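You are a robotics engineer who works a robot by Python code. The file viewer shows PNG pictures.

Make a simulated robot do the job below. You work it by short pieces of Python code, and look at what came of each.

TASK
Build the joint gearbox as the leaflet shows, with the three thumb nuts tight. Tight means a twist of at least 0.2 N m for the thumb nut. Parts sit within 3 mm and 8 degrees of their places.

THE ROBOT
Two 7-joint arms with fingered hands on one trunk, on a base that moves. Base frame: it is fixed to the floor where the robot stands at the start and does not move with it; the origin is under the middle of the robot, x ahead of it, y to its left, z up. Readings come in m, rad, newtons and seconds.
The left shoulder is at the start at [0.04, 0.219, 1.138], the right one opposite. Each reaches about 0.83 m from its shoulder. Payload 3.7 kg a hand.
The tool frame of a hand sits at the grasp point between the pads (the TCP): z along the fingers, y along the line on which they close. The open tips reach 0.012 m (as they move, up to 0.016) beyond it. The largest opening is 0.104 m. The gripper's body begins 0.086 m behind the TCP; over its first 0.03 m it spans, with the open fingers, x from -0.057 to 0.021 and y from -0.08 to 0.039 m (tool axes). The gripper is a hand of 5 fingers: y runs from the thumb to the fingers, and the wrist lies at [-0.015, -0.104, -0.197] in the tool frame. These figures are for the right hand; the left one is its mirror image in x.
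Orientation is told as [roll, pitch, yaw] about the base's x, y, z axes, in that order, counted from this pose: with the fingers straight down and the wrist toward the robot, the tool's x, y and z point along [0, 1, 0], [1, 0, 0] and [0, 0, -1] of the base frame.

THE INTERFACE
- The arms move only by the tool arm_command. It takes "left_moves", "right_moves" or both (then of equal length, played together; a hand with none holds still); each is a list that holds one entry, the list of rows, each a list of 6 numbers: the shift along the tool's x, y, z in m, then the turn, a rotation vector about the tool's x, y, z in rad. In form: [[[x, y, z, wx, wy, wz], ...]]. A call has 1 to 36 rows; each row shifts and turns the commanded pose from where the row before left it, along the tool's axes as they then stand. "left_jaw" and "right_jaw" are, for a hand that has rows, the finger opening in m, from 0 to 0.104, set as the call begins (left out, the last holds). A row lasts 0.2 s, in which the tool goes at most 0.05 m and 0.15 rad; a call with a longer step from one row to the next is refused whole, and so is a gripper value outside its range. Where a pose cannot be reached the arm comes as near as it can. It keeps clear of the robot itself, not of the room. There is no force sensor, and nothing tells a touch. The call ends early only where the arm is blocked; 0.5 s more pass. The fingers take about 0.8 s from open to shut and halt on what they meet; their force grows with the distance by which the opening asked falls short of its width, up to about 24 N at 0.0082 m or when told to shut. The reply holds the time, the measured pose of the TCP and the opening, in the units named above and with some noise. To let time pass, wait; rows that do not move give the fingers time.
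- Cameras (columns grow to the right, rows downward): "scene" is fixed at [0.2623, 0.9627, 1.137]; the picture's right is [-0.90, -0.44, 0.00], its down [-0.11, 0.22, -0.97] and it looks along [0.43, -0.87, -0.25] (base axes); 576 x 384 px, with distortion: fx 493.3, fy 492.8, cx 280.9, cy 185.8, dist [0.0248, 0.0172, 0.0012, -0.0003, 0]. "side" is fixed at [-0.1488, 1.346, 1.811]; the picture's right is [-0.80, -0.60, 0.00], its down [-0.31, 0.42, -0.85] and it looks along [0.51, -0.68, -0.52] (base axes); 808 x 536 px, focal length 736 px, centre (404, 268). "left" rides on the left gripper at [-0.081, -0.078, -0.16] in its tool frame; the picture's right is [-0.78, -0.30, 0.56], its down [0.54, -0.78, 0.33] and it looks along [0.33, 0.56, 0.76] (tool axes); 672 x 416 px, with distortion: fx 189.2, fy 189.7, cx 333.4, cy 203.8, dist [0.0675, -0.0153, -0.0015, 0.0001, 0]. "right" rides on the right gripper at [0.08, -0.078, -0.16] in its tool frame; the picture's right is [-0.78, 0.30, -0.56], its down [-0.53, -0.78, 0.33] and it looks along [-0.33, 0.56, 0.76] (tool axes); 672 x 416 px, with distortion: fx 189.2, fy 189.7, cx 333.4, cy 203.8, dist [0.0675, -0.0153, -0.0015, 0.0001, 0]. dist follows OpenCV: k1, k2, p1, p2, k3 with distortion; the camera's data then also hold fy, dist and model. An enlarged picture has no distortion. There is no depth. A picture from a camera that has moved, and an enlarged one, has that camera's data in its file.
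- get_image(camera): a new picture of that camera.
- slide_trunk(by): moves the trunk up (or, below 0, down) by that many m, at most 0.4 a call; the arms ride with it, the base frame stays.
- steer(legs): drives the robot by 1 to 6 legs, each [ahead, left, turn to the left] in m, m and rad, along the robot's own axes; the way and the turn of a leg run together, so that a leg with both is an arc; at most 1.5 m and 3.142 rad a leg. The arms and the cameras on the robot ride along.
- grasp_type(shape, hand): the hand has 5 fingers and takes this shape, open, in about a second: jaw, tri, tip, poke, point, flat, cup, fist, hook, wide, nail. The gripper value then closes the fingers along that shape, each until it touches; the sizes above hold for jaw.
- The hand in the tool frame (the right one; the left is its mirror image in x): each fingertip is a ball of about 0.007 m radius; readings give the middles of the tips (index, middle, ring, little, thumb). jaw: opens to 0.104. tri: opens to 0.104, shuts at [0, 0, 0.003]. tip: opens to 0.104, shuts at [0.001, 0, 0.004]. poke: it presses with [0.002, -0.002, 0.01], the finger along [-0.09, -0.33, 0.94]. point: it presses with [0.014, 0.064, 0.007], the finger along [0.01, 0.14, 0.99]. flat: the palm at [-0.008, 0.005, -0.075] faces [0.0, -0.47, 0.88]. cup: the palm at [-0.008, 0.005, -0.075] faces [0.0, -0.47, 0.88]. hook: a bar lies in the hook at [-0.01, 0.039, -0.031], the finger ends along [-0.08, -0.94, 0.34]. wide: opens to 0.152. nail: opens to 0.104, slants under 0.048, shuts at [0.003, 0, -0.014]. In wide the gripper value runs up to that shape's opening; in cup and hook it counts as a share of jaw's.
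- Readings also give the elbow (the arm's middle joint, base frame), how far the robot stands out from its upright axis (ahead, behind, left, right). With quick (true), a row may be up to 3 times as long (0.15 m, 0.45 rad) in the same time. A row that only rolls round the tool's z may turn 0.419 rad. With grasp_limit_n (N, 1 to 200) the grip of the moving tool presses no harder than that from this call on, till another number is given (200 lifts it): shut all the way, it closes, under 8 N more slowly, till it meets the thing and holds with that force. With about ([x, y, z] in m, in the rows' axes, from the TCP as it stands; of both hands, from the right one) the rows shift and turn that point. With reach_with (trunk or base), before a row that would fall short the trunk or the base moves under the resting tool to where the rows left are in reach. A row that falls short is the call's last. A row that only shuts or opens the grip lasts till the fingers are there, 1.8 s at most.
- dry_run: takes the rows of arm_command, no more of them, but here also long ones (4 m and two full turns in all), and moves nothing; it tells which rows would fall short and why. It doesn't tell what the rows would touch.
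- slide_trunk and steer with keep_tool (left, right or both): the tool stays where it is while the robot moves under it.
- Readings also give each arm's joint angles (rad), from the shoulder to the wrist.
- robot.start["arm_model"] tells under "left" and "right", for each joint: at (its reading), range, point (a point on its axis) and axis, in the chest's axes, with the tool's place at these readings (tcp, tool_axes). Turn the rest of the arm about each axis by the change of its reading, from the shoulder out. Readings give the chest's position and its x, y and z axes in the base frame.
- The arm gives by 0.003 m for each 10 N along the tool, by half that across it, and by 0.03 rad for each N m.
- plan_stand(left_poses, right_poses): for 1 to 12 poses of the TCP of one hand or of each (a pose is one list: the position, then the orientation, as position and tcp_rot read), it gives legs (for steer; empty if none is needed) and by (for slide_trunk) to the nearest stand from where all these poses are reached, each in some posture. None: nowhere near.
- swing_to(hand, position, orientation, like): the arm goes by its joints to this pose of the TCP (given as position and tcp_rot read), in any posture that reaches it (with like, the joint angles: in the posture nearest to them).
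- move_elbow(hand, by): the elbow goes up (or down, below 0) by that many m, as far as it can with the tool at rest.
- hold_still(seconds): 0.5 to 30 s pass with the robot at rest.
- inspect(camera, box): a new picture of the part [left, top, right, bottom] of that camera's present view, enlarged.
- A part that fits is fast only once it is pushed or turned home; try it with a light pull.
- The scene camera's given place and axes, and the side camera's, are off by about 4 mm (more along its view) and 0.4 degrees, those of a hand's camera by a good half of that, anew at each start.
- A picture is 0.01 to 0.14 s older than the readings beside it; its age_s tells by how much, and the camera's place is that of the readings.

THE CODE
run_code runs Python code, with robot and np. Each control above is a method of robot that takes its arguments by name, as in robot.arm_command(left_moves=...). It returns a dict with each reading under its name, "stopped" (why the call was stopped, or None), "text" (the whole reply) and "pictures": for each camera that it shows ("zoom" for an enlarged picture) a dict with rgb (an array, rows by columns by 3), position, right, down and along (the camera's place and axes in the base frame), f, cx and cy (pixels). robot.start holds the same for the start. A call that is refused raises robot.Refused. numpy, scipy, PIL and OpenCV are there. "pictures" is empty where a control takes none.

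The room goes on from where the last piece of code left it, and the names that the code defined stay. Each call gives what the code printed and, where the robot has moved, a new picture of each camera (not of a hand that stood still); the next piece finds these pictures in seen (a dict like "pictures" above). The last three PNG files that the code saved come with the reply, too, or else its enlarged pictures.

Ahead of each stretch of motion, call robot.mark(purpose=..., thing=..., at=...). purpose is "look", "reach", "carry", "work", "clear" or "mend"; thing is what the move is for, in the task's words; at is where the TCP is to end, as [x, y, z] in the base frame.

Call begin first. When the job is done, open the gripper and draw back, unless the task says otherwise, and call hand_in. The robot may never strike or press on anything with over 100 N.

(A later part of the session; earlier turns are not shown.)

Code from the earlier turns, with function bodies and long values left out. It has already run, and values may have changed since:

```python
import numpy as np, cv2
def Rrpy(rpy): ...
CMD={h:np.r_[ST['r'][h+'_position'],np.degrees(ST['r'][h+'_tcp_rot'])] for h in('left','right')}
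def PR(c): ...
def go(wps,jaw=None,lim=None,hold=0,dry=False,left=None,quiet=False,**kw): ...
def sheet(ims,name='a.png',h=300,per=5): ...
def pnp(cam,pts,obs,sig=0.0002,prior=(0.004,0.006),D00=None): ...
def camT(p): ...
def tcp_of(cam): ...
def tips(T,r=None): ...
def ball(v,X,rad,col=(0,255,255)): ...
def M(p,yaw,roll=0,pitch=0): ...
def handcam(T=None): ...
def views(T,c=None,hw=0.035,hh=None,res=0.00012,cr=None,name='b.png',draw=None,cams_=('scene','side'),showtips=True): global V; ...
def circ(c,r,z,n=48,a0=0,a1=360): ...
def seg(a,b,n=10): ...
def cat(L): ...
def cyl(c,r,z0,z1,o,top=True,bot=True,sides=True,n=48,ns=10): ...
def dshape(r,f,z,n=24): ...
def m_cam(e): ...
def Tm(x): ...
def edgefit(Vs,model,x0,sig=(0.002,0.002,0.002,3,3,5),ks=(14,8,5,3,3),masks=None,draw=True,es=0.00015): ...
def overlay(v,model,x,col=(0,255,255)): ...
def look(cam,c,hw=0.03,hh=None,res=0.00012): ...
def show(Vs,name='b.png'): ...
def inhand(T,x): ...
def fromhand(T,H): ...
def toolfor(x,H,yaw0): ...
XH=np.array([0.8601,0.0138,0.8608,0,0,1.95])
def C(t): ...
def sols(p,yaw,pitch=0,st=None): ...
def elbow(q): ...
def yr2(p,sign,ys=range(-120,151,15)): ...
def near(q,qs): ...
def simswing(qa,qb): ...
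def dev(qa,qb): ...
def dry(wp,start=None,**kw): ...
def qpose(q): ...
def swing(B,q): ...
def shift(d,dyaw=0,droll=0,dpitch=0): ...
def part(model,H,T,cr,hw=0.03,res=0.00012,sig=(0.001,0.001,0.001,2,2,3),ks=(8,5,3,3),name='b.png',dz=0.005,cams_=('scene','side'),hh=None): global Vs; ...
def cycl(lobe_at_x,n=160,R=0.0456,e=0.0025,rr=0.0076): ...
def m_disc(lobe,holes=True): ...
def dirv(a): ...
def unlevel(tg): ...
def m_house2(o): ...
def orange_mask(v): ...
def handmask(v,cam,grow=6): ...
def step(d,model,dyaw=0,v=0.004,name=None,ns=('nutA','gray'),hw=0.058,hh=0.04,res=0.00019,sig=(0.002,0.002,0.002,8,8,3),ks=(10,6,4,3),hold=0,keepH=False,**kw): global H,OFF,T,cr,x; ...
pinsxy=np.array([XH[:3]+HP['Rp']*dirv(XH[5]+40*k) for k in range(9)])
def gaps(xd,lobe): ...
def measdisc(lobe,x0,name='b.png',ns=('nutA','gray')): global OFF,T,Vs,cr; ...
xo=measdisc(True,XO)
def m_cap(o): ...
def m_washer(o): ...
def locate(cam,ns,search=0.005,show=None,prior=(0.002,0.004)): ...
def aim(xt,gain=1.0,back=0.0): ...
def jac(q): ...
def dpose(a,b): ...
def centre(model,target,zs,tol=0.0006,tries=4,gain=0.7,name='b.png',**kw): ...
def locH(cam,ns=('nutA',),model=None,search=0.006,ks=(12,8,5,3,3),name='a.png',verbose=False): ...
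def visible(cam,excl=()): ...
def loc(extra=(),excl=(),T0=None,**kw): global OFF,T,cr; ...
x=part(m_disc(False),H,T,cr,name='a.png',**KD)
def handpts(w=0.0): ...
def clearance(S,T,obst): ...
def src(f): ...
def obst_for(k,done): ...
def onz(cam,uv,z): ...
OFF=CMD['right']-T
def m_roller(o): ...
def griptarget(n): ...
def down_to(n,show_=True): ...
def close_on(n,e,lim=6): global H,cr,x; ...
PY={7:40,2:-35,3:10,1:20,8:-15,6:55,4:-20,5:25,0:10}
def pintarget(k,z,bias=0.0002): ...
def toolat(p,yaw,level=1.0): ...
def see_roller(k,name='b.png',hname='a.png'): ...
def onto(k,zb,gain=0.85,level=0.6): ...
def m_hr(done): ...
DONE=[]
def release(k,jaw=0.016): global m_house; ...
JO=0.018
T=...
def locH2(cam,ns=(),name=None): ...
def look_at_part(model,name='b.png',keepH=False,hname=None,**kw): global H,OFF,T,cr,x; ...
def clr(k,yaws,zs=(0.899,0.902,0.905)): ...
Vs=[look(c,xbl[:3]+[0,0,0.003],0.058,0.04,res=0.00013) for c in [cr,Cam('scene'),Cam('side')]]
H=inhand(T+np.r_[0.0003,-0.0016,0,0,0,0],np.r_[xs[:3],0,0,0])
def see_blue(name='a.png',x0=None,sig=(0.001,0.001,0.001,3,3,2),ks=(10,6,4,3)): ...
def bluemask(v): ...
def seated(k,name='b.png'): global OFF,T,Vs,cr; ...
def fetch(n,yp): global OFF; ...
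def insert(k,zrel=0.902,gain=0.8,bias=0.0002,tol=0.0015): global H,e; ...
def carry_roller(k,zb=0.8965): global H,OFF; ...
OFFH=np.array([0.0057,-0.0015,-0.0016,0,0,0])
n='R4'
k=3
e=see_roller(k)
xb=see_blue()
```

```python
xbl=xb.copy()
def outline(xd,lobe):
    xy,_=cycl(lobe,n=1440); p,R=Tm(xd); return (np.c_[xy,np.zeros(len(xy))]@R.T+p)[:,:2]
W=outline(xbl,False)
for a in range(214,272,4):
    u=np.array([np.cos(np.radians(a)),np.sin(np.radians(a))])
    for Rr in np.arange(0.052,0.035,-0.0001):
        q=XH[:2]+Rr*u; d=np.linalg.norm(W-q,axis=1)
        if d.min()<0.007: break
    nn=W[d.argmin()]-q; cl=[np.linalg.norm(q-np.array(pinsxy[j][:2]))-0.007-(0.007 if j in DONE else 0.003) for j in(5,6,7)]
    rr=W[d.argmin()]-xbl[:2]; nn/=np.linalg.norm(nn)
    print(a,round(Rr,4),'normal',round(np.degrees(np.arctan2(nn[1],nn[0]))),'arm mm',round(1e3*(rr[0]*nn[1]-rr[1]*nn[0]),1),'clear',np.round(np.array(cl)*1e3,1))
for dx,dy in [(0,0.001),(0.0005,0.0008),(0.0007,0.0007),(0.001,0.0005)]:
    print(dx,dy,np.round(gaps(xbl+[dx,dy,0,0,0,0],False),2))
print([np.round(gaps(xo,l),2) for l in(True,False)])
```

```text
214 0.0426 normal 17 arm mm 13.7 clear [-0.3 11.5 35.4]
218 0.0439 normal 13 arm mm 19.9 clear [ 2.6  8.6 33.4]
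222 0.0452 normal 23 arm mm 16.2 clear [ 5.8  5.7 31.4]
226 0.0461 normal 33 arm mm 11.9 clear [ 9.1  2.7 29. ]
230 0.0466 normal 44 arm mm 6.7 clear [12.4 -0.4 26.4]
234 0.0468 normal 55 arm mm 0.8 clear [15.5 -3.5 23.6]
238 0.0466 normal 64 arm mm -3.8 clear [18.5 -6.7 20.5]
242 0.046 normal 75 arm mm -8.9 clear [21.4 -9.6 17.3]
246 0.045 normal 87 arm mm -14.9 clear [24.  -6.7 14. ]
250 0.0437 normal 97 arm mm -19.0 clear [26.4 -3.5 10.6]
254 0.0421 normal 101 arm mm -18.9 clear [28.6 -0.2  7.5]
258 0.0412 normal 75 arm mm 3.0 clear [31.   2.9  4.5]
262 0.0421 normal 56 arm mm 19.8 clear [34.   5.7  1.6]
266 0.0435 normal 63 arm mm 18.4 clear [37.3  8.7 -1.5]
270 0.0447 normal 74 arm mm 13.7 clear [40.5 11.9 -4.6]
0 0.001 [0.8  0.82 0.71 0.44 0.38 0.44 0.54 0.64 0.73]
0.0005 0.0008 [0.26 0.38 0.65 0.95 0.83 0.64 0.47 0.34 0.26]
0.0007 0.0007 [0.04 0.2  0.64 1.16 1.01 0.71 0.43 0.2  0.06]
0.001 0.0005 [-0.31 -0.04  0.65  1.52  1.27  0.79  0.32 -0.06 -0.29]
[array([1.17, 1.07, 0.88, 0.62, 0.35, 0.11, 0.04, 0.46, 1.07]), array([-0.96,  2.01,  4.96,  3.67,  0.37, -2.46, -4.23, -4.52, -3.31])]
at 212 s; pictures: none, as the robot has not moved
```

```python
pinsxy=list(pinsxy) if not isinstance(pinsxy,list) else pinsxy
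uN=np.array([np.cos(np.radians(259)),np.sin(np.radians(259))])
def carry_to(pt,yaw,at):
    global OFF,H
    top=H[0]+H[1][:,2]*0.027; H=((top+[0,0,0.027]+H[0])/2,Rrpy(np.radians([0,0,T[5]])).T)
    p0=CMD['right'].copy(); OFF=OFFH.copy(); hv=C(toolat(pt,yaw,level=0))
    a=p0+[0,0,0.075,0,0,0]; b=hv+[0,0,0.04,0,0,0]; mid=(a+b)/2+[-0.015,0,0.03,0,0,0]
    robot.mark(purpose='carry',thing='roller',at=[float(v) for v in toolat(at,yaw,level=0)[:3]])
    r=go([(a,0.03),mid,b,(hv,0.02)],v=0.047,blend=[0.04,0.1,0.025],hold=2,quiet=True); assert not r['stopped']
def carry_roller(k,zb=0.8965): carry_to(pintarget(k,zb),PY[k],pintarget(k,0.872))
clr(6,[10,20,30,40,45,50,55,60],zs=(0.899,0.902))
n='R7'; k=6; PY[6]=50
fetch(n,45); carry_to(np.r_[XH[:2]+0.0442*uN,0.8965],PY[6],pintarget(6,0.872)); e=see_roller(k)
```

```text
0.899 {10: 0.3, 20: 0.2, 30: 1.0, 40: 2.7, 45: 3.9, 50: 4.5, 55: 4.5, 60: 4.5}
0.902 {10: 2.2, 20: 2.0, 30: 2.7, 40: 4.2, 45: 5.2, 50: 6.3, 55: 7.5, 60: 7.5}
{'R3': 0.27, 'cv1': 0.21, 'nutB': 0.06, 'R1': 0.15, 'R7': 0.05} 
 T [ 0.6988  0.4637  0.8623 -0.1322 -0.0174 44.5778] cmd-T [3.6428 1.3099 0.9136 0.1322 0.0174 0.4222]
{'R3': 0.32, 'cv1': 0.13, 'nutB': 0.02, 'R1': 0.13, 'R7': 0.12} 
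 T [ 0.6973  0.4667  0.8399 -0.0726 -0.0165 44.5505] cmd-T [ 4.9006 -0.5315  0.6612  0.0726  0.0165  0.4495]
 roller off in tool axes, mm [-1.333  -0.0673  0.0845]
 width 0.0044 [[0.0088, 0.009, 0.0039], [-0.0088, 0.0114, 0.004], [-0.0003, -0.0091, 0.0028]]
{'R3': 0.19, 'cv1': 0.1, 'nutB': 0.19, 'R1': 0.28} 
 T [ 0.6976  0.4665  0.8399 -0.1561 -0.0859 44.6044] cmd-T [ 4.598  -0.2509  0.5948  0.1561  0.0859  0.3956]
part [ 0.6988  0.4661  0.8101 -0.766   1.1545  0.    ] moved in hand [-0.2681  0.2767  0.0644 -0.766   1.1545  0.    ]
 H [-1.0547  0.5711 29.8888] [-0.0074  0.0252 -0.9997]
 tilt in hand 1.5
T [ 0.8483 -0.0297  0.9273 -0.0951 -0.1134 49.9953] cmd-T [ 7.6 -1.4 -2.5  0.1  0.1  0. ] res 0.14
part [ 0.8495 -0.0299  0.8977 -0.6229  0.76    5.3908] moved in hand [-0.3993 -0.1718  0.2784 -0.6347  0.9075  0.    ]
 to go mm [-10.912    3.2343] bottom z 0.8977 H [-0.959  0.524 29.614]
at 222 s; pictures: scene, right, side, c.png, a.png, b.png
```

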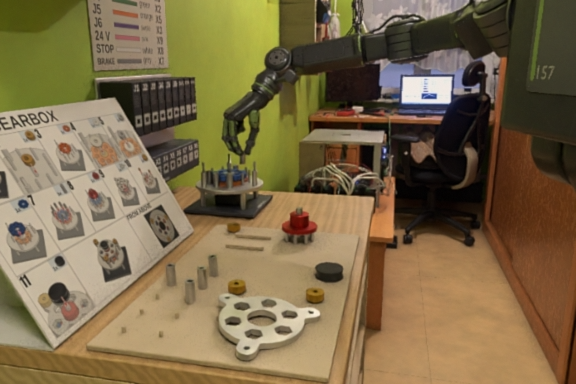

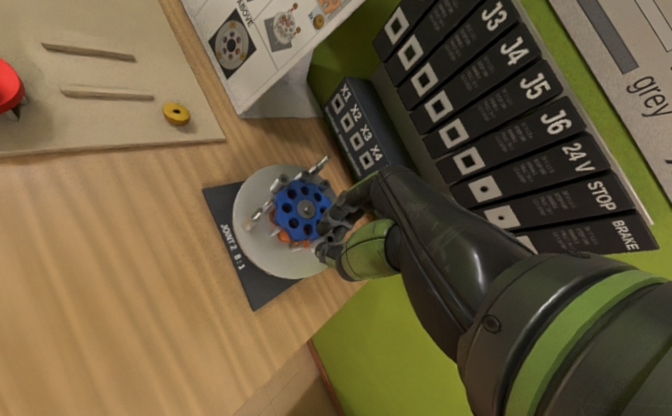

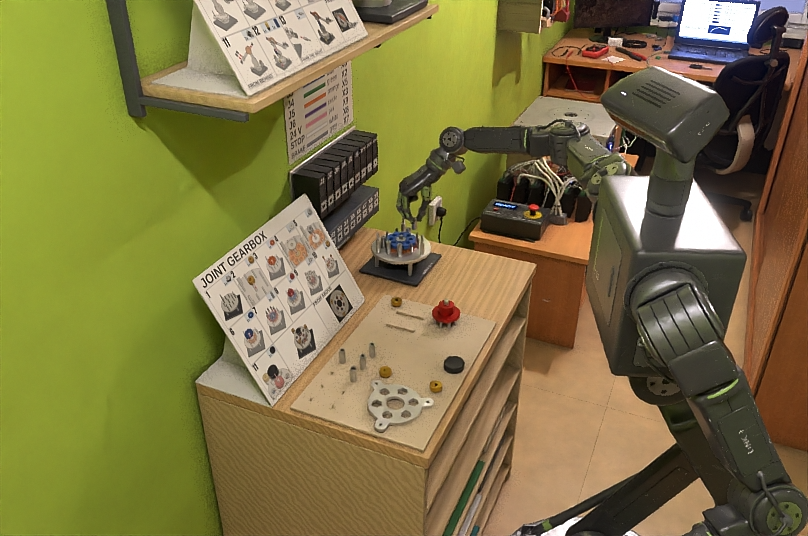

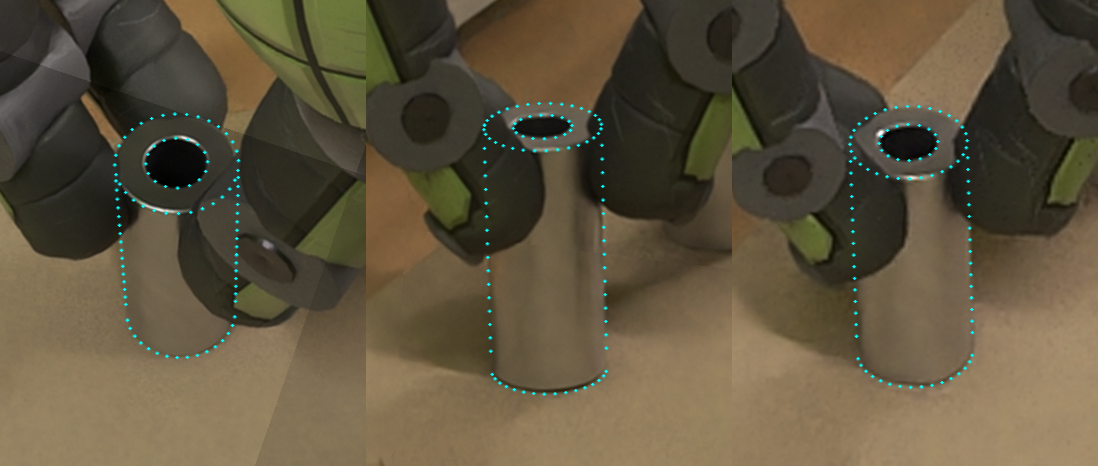

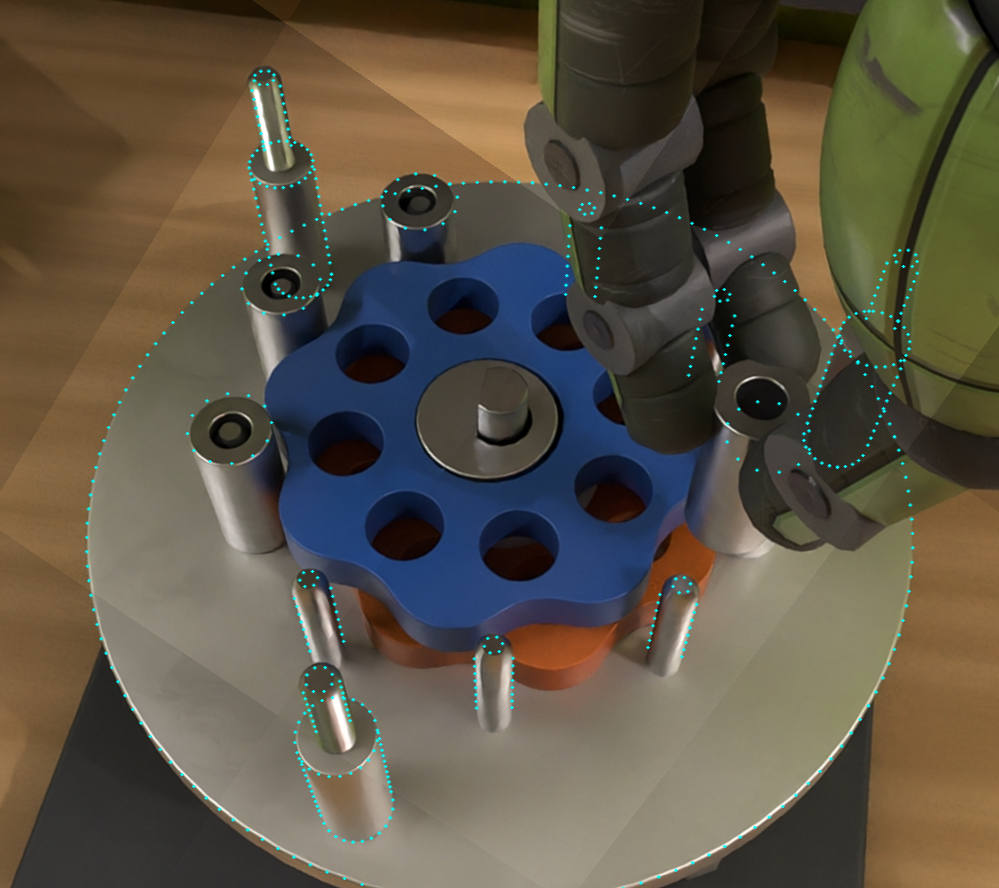

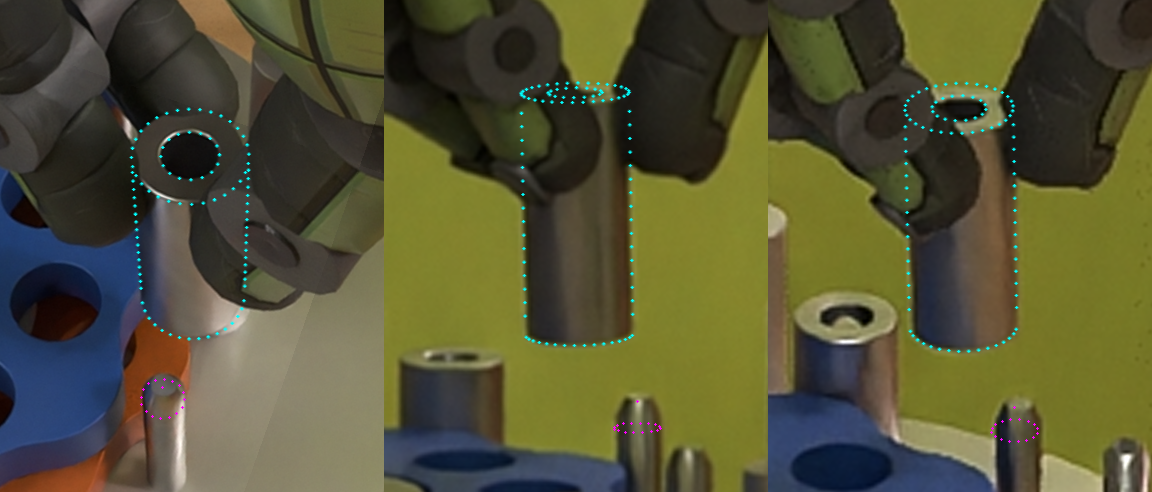

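```python
a=shift([0.0014,0,0.8785-x[2]]); b=a.copy(); b[2]+=0.014
robot.mark(purpose='work',thing='blue disc',at=[float(v) for v in T[:3]+[0.0025,0.005,0.8785-x[2]]])
go([b,a],v=0.009,blend=0.003,hold=1,quiet=True); see_roller(k,hname=None)
q=x[:2]-XH[:2]; print('R',np.linalg.norm(q),'angle',np.degrees(np.arctan2(q[1],q[0]))%360,'gap to blue',1e3*(np.linalg.norm(W-x[:2],axis=1).min()-0.007))
```

```text
T [ 0.8516 -0.0282  0.9059 -0.0522 -0.179  50.0963] cmd-T [ 5.7 -2.9 -0.3  0.1  0.2 -0.1] res 0.16
part [ 0.8526 -0.0282  0.8759 -0.3381  1.4586  5.4929] moved in hand [-0.1533  0.1156 -0.3529  0.2081  0.7152  0.    ]
 to go mm [-14.0702   1.604 ] bottom z 0.8759 H [-0.767   0.5132 29.9666]
R 0.04268238748263905 angle 259.92475957045565 gap to blue 1.062885085169287
at 224 s; pictures: scene, right, side, b.png
```

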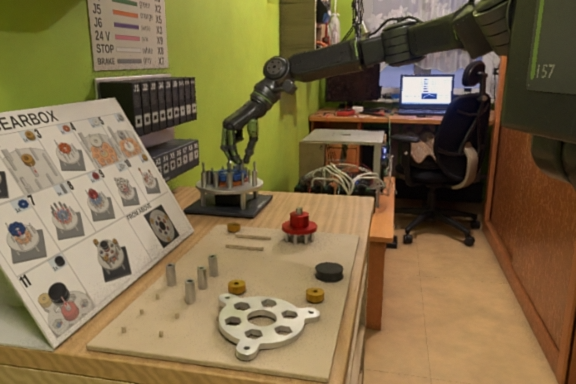

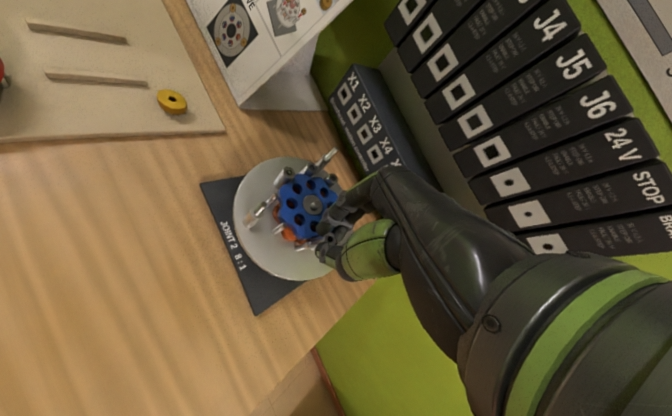

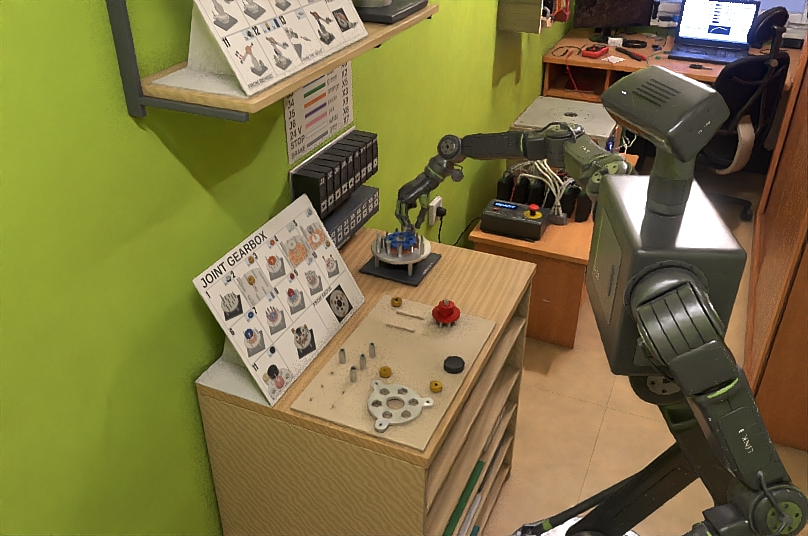

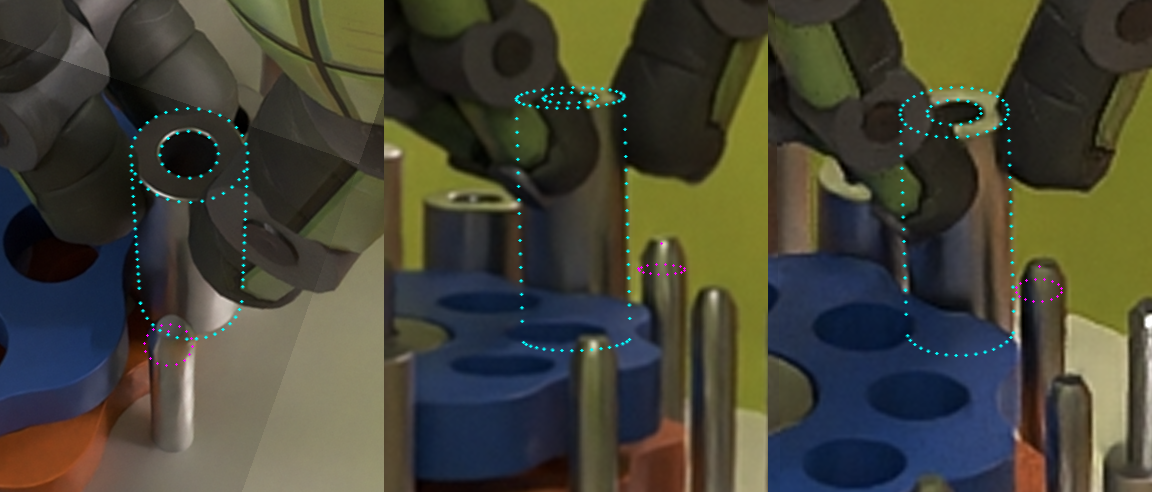

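```python
go([shift([0.0,0.0029,0.0005])],v=0.002,hold=1,quiet=True); see_roller(k,hname=None); xb=see_blue(x0=xbl+[0,0.0012,0,0,0,0])
```

```text
T [ 0.8516 -0.0255  0.9074 -0.1802 -0.1659 49.9876] cmd-T [ 5.7 -2.6 -1.3  0.2  0.2  0. ] res 0.09
part [ 0.8528 -0.0259  0.8773 -0.9898  1.2764  5.3814] moved in hand [ 0.2352 -0.2619 -0.1305 -0.5514 -0.1017  0.    ]
 to go mm [-14.2843  -0.7657] bottom z 0.8773 H [-1.1151  0.4634 30.0981]
blue [ 0.8596  0.0166  0.874   0.0158  0.0024 -9.6607] [0.99 0.78 0.34 0.18 0.41 0.66 0.86 0.99 1.04]
at 225 s; pictures: scene, side, b.png, a.png
```

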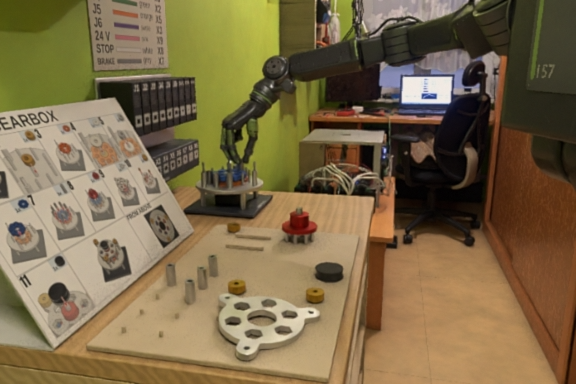

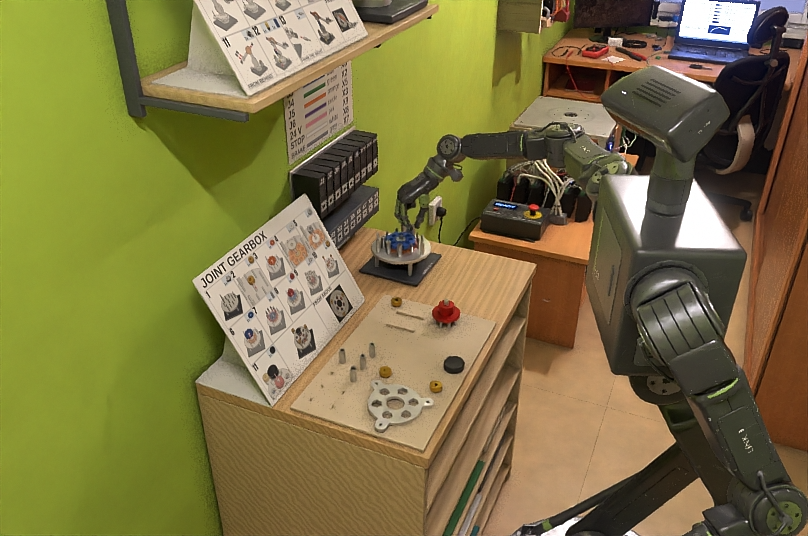

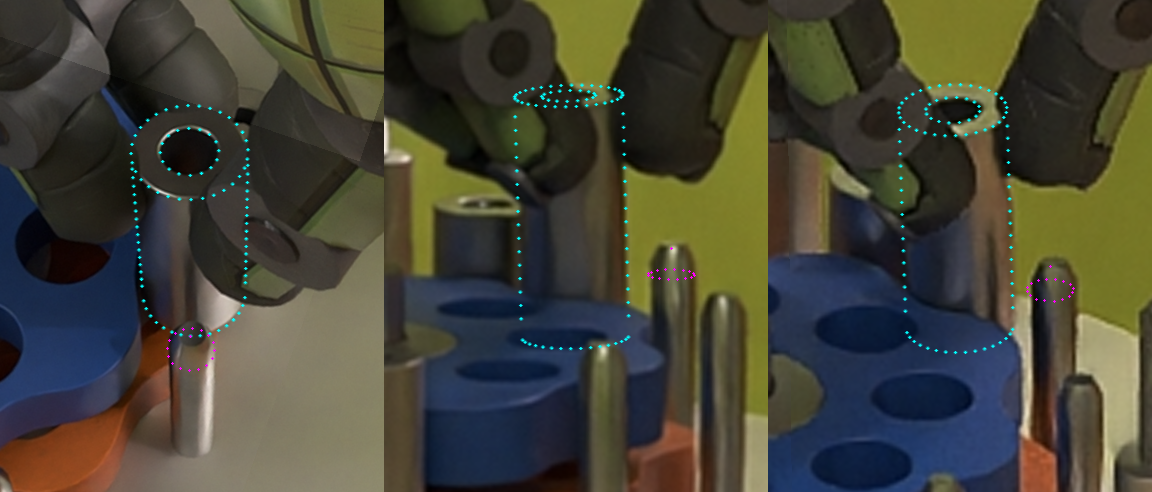

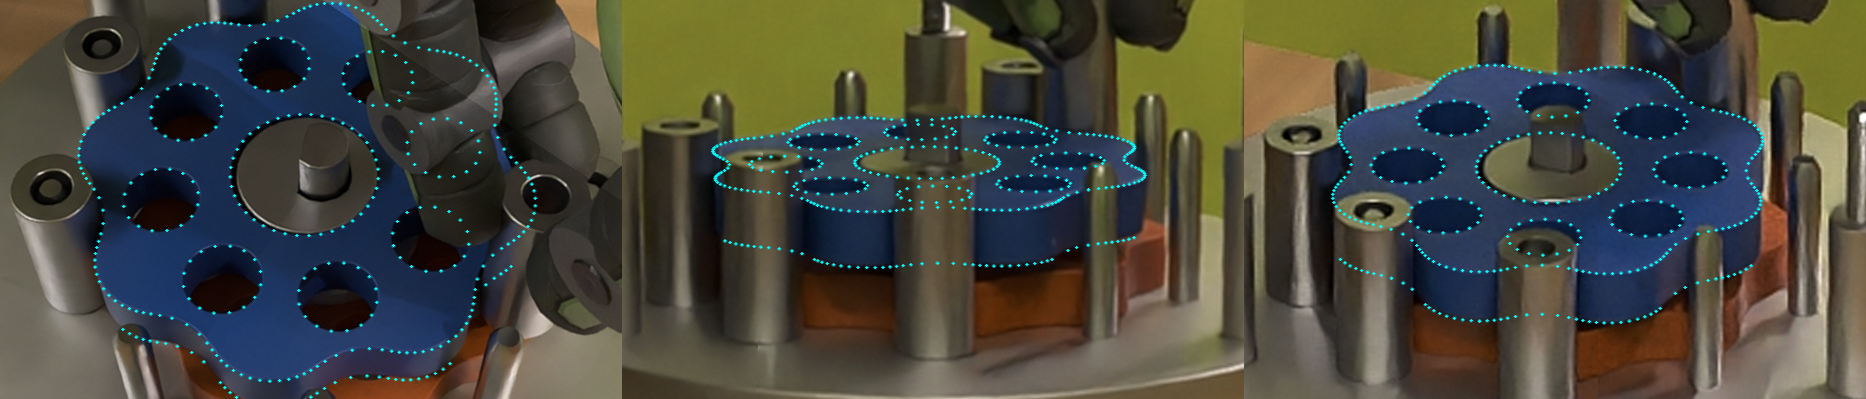

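```python
xbl=xb.copy()
def away(k,xd,lobe):
    Wd=outline(xd,lobe); q=np.array(pinsxy[k][:2]); v=q-Wd[np.linalg.norm(Wd-q,axis=1).argmin()]; return v/np.linalg.norm(v)
for j in(0,4,5,6,8): print(j,[round(float(np.degrees(np.arctan2(*away(j,*a)[::-1])))%360) for a in((xo,True),(xbl,False))],round(1.95+40*j))
d=pintarget(6,0.8955,0.0004)-x[:3]
robot.mark(purpose='carry',thing='roller',at=[float(v) for v in T[:3]+[d[0],d[1],0.869-x[2]]])
go([shift([0,-0.003,0.002]),shift([0,-0.003,d[2]+0.002]),shift(d+[0,0,0.001])],v=0.012,blend=[0.002,0.004],hold=1,quiet=True); e=see_roller(k,hname=None); xb=see_blue()
```

```text
0 [29, 336] 2
4 [141, 192] 162
5 [172, 226] 202
6 [216, 253] 242
8 [349, 307] 322
T [ 0.838  -0.0284  0.9268 -0.1677 -0.1811 49.9714] cmd-T [ 4.9 -0.7 -1.5  0.2  0.2  0. ] res 0.14
part [ 0.8394 -0.0285  0.897  -0.4831  0.649   5.3656] moved in hand [ 0.1139  0.2508  0.3422  0.4872 -0.6253  0.    ]
 to go mm [-0.8167  1.8895] bottom z 0.897 H [-1.0421  0.7298 29.7565]
blue [ 0.8597  0.0166  0.874  -0.0093  0.0336 -9.6513] [0.92 0.75 0.4  0.25 0.44 0.64 0.81 0.92 0.96]
at 226 s; pictures: scene, right, side, b.png, a.png
```

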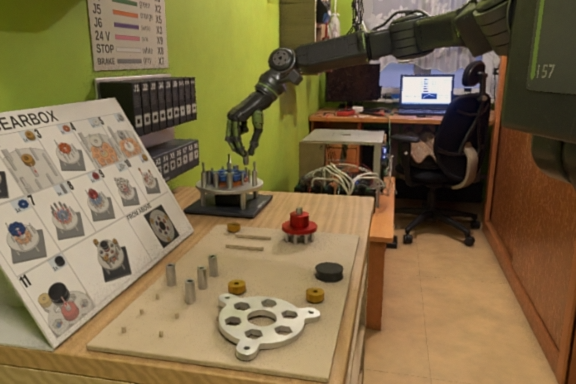

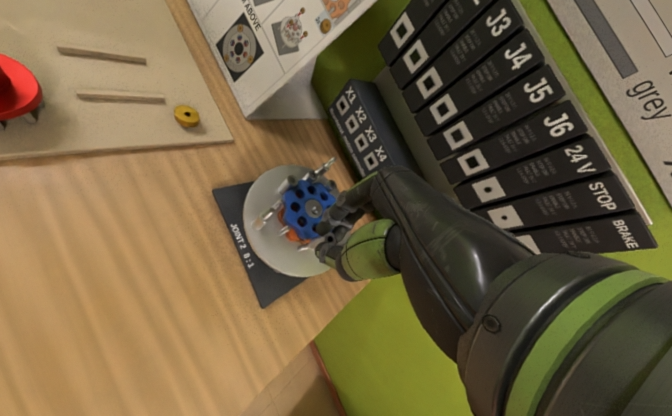

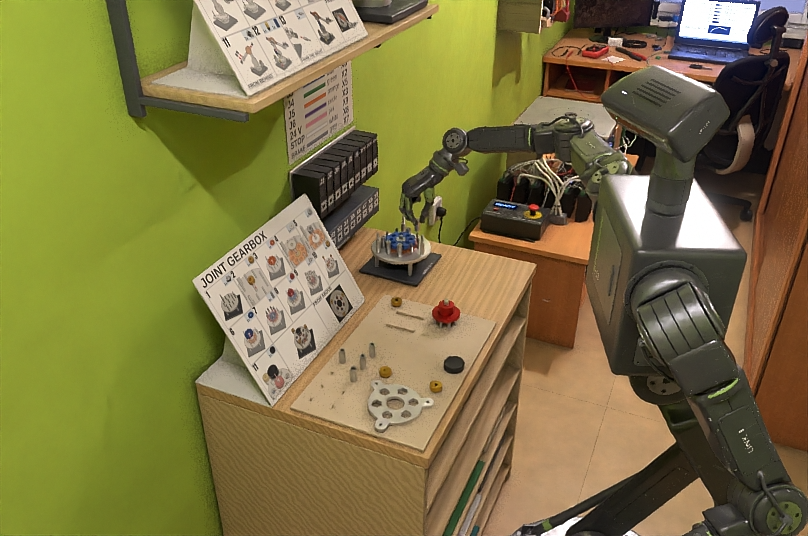

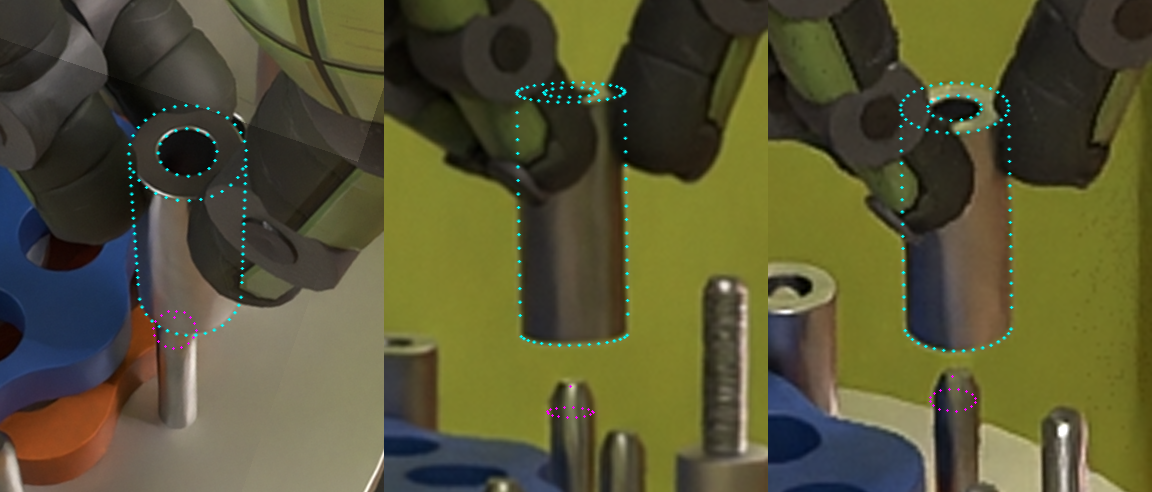

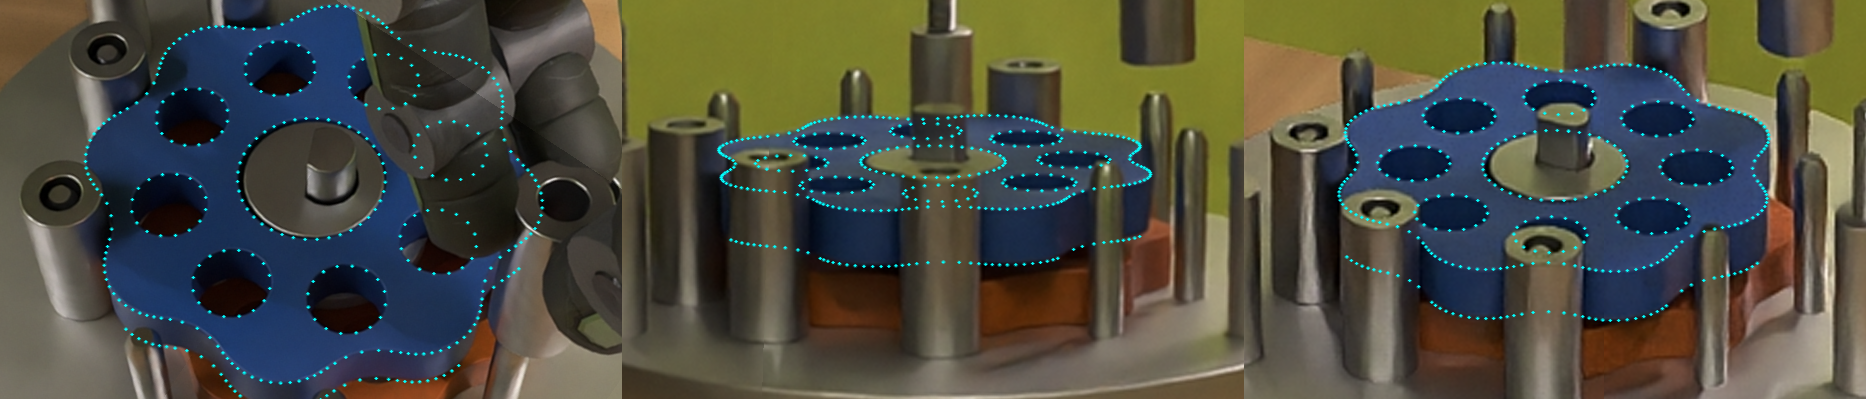

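```python
print(insert(6,None,gain=0.6,bias=0.0004)); print(e*1e3)
```

```text
T [ 0.837  -0.0263  0.9178 -0.0996 -0.1539 50.0348] cmd-T [ 5.3 -1.7 -1.1  0.1  0.2 -0. ] res 0.17
part [ 0.8382 -0.0267  0.8881 -1.2472  1.8416  5.4296] moved in hand [-0.1681 -0.3092 -0.0026 -0.7935  1.1253 -0.    ]
 to go mm [0.3294 0.1156] bottom z 0.8881 H [-1.1119  0.3849 29.7582]
True
[ 0.2353 -0.0609]
at 227 s; pictures: scene, right, side, b.png, c.png
```

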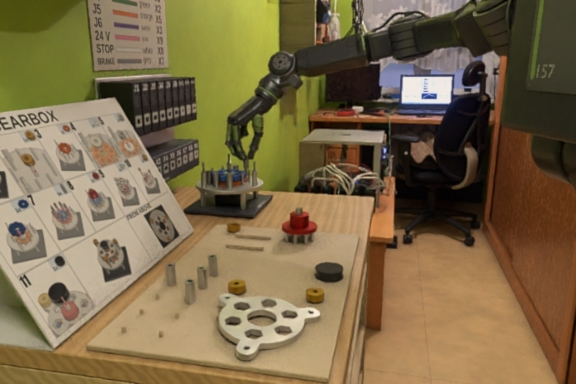

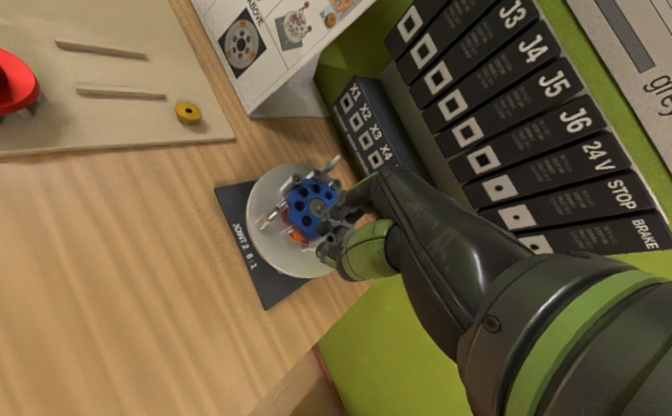

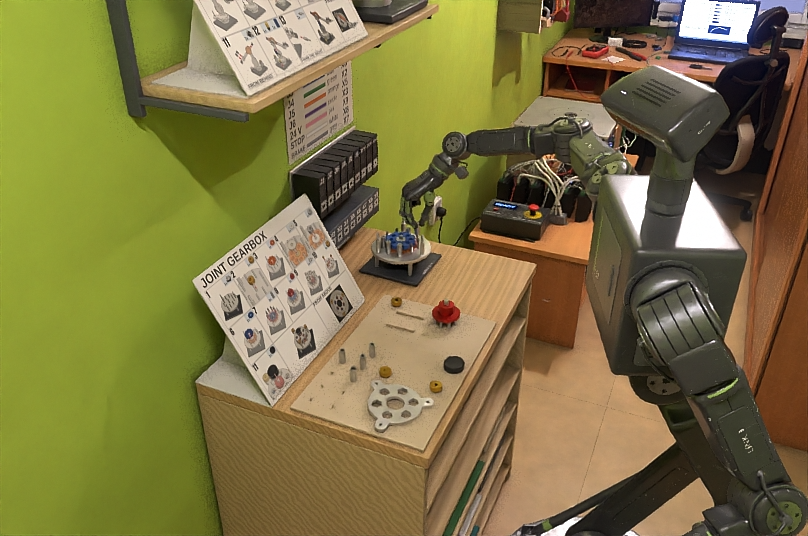

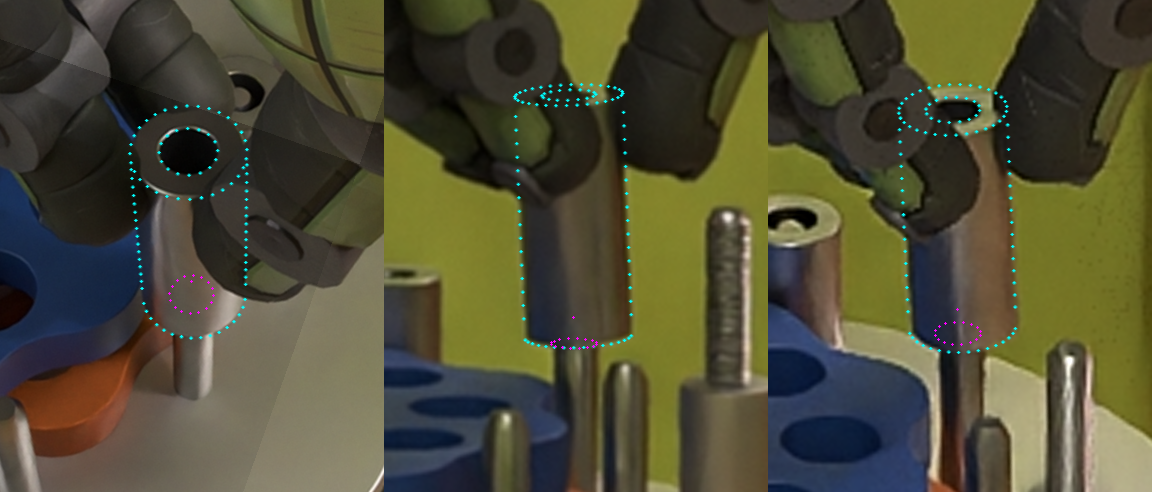

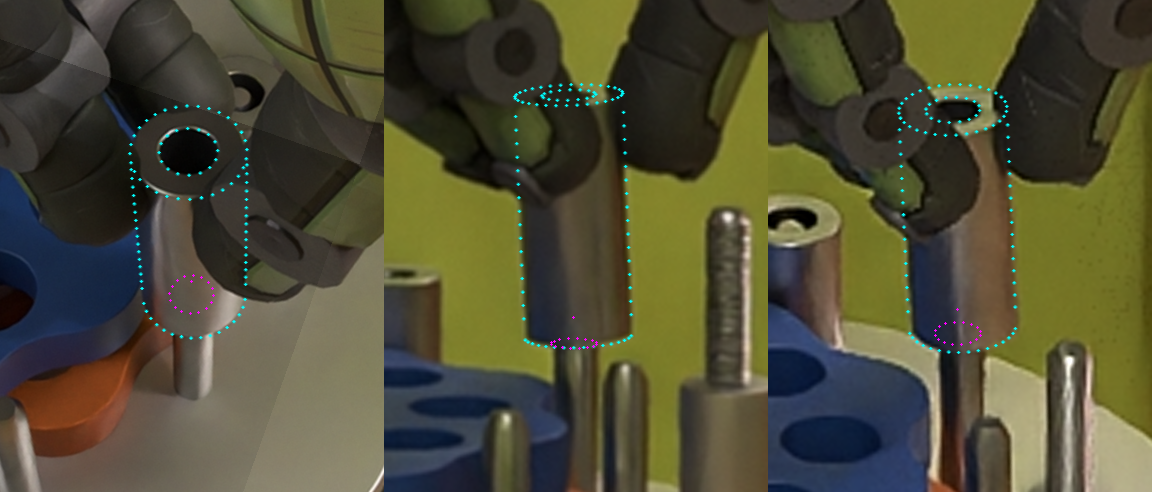

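```python
def slide(k,zrel=0.898,dxy=(0,-0.001)):
    h0=H[0].copy(); go([shift([dxy[0],dxy[1],zrel-T[2]])],v=0.007,quiet=True); see_roller(k,hname=None); show(Vs,'c.png')
    if abs(H[0][2]-h0[2])>0.0012: print('slipped'); return False
    release(k,JO); return seated(k)
print(slide(6)); xb=see_blue()
```

```text
T [ 0.8376 -0.027   0.8981 -0.1009 -0.193  50.0265] cmd-T [ 4.8 -2.  -1.2  0.1  0.2 -0. ] res 0.18
part [ 0.8386 -0.027   0.8684 -0.28    1.2611  5.4222] moved in hand [-0.1767  0.3718  0.0213  0.9407 -0.5516 -0.    ]
 to go mm [-0.0846  0.4071] bottom z 0.8684 H [-0.7377  0.5564 29.7368]
T [ 0.8376 -0.0268  0.8981 -0.0438 -0.2555 50.0386] cmd-T [ 4.7 -2.3 -1.2  0.   0.3 -0. ] res 0.21
 roller 6 top seen off by mm [-0.7723  0.028 ]
True
blue [ 0.8596  0.0165  0.874  -0.0585  0.0871 -9.6703] [0.96 0.84 0.47 0.23 0.36 0.55 0.74 0.88 0.96]
at 230 s; pictures: scene, right, side, c.png, b.png, a.png
```

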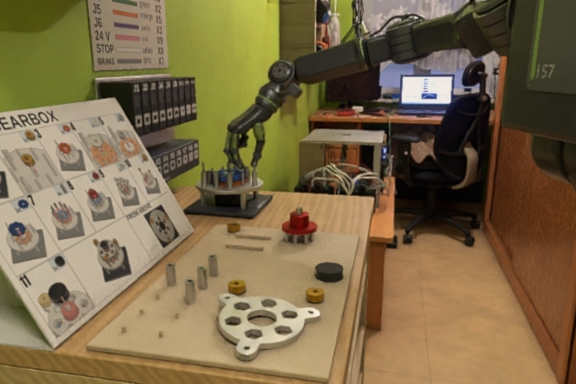

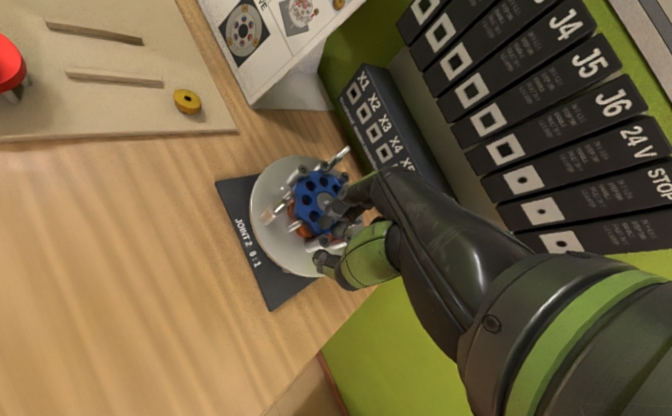

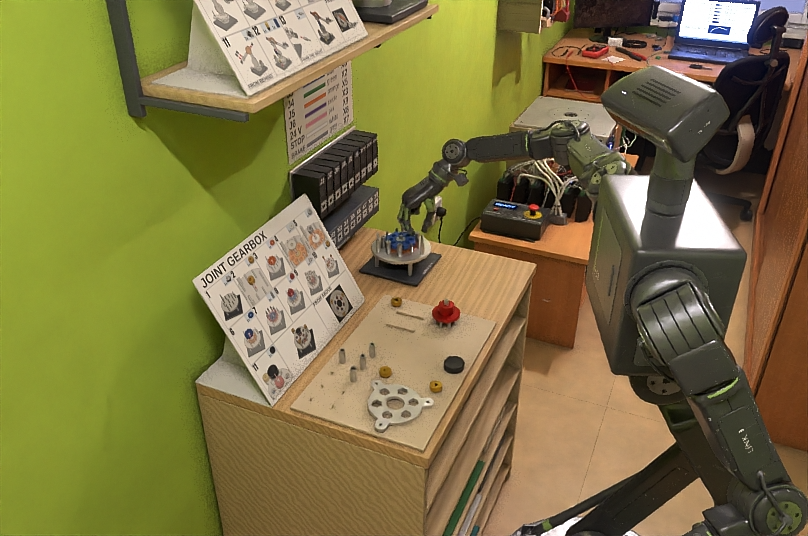

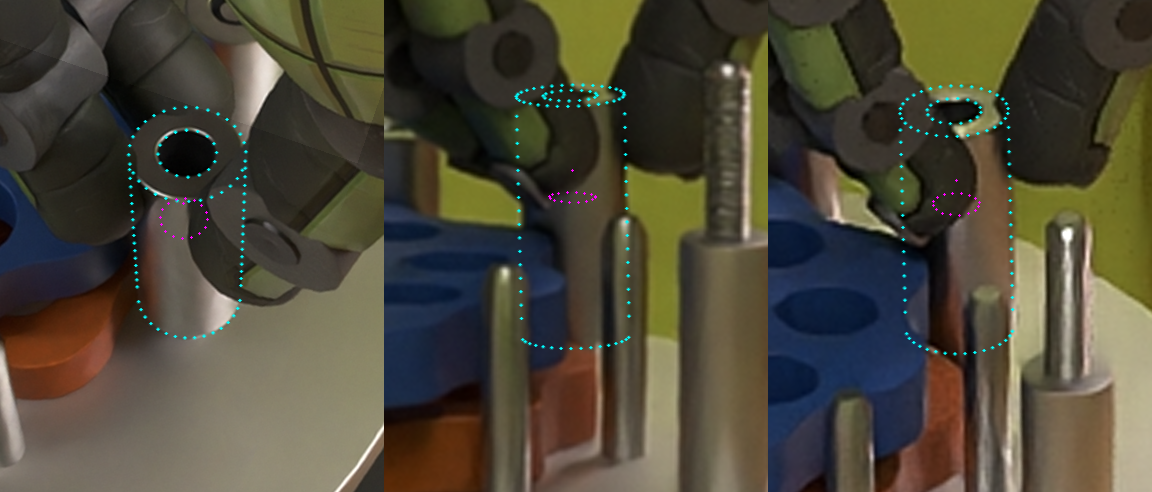

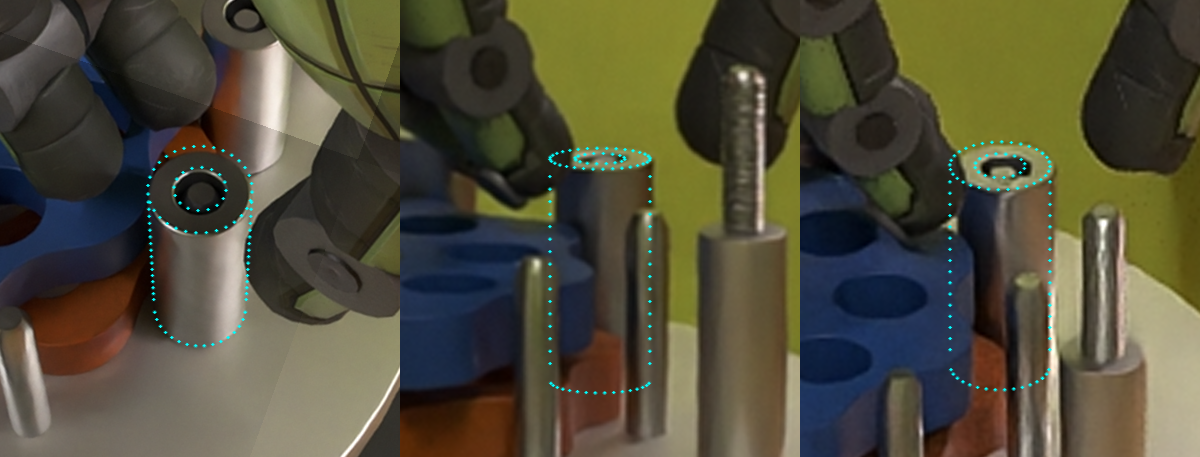

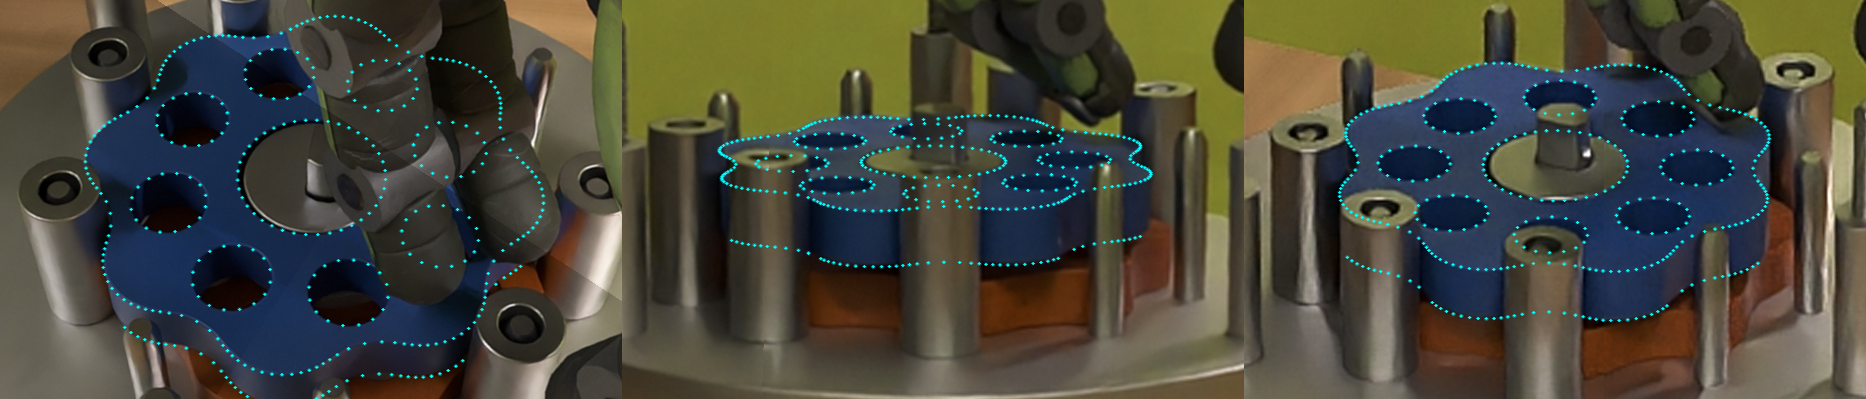

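```python
clr(5,[10,15,20,25,30,35],zs=(0.898,0.900))
OFFR=np.array([0.0046,-0.0005,0.0003,0,0,0]); OFFRH=np.array([0.0044,0.0,0.0005])
n='R3'; k=5
fetch(n,55); carry_roller(k); e=see_roller(k)
```

```text
0.898 {10: 3.1, 15: 3.5, 20: 3.5, 25: 3.5, 30: 3.5, 35: 3.5}
0.9 {10: 3.6, 15: 5.2, 20: 5.5, 25: 5.5, 30: 5.5, 35: 5.5}
{'cv1': 0.14, 'nutB': 0.06, 'cv2': 0.11, 'cv3': 0.1, 'R1': 0.03, 'R3': 0.03} 
 T [ 0.6491  0.4563  0.8635  0.0085 -0.0525 54.972 ] cmd-T [ 5.034  -2.5173 -0.1986 -0.0085  0.0525  0.028 ]
{'cv1': 0.15, 'cv2': 0.08, 'cv3': 0.12, 'R1': 0.09, 'R3': 0.25} 
 T [ 0.6491  0.4539  0.8409  0.0242  0.0404 54.9794] cmd-T [ 5.1586 -0.9402 -0.9614 -0.0242 -0.0404  0.0206]
 roller off in tool axes, mm [-0.1211  0.4703  1.0514]
 width 0.0038 [[0.0094, 0.0083, 0.004], [-0.0084, 0.0089, 0.005], [0.0012, -0.0133, 0.003]]
{'cv1': 0.12, 'cv2': 0.08, 'cv3': 0.11, 'R1': 0.05} 
 T [ 0.6494  0.454   0.8413 -0.0089 -0.0577 54.9692] cmd-T [ 4.8929 -0.9815 -1.3855  0.0089  0.0577  0.0308]
part [ 0.6496  0.4539  0.8101  0.5316  0.6834 -0.    ] moved in hand [-0.7946 -0.6307  0.1355  0.5316  0.6834 -0.    ]
 H [-0.2332 -0.0206 31.1404] [-0.0152  0.0003 -0.9999]
 tilt in hand 0.9
T [ 0.8189 -0.001   0.9268 -0.0837 -0.3303 25.2427] cmd-T [ 4.3 -3.4 -0.8  0.1  0.3 -0.2] res 0.08
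part [  0.8193  -0.0014   0.8961   0.638    0.6147 -29.7272] moved in hand [ 0.076  -0.0654  0.4424  0.4155  0.8728  0.    ]
 to go mm [-1.6639 -1.9153] bottom z 0.8961 H [-0.5312  0.0263 30.6999]
at 241 s; pictures: scene, right, side, c.png, a.png, b.png
```

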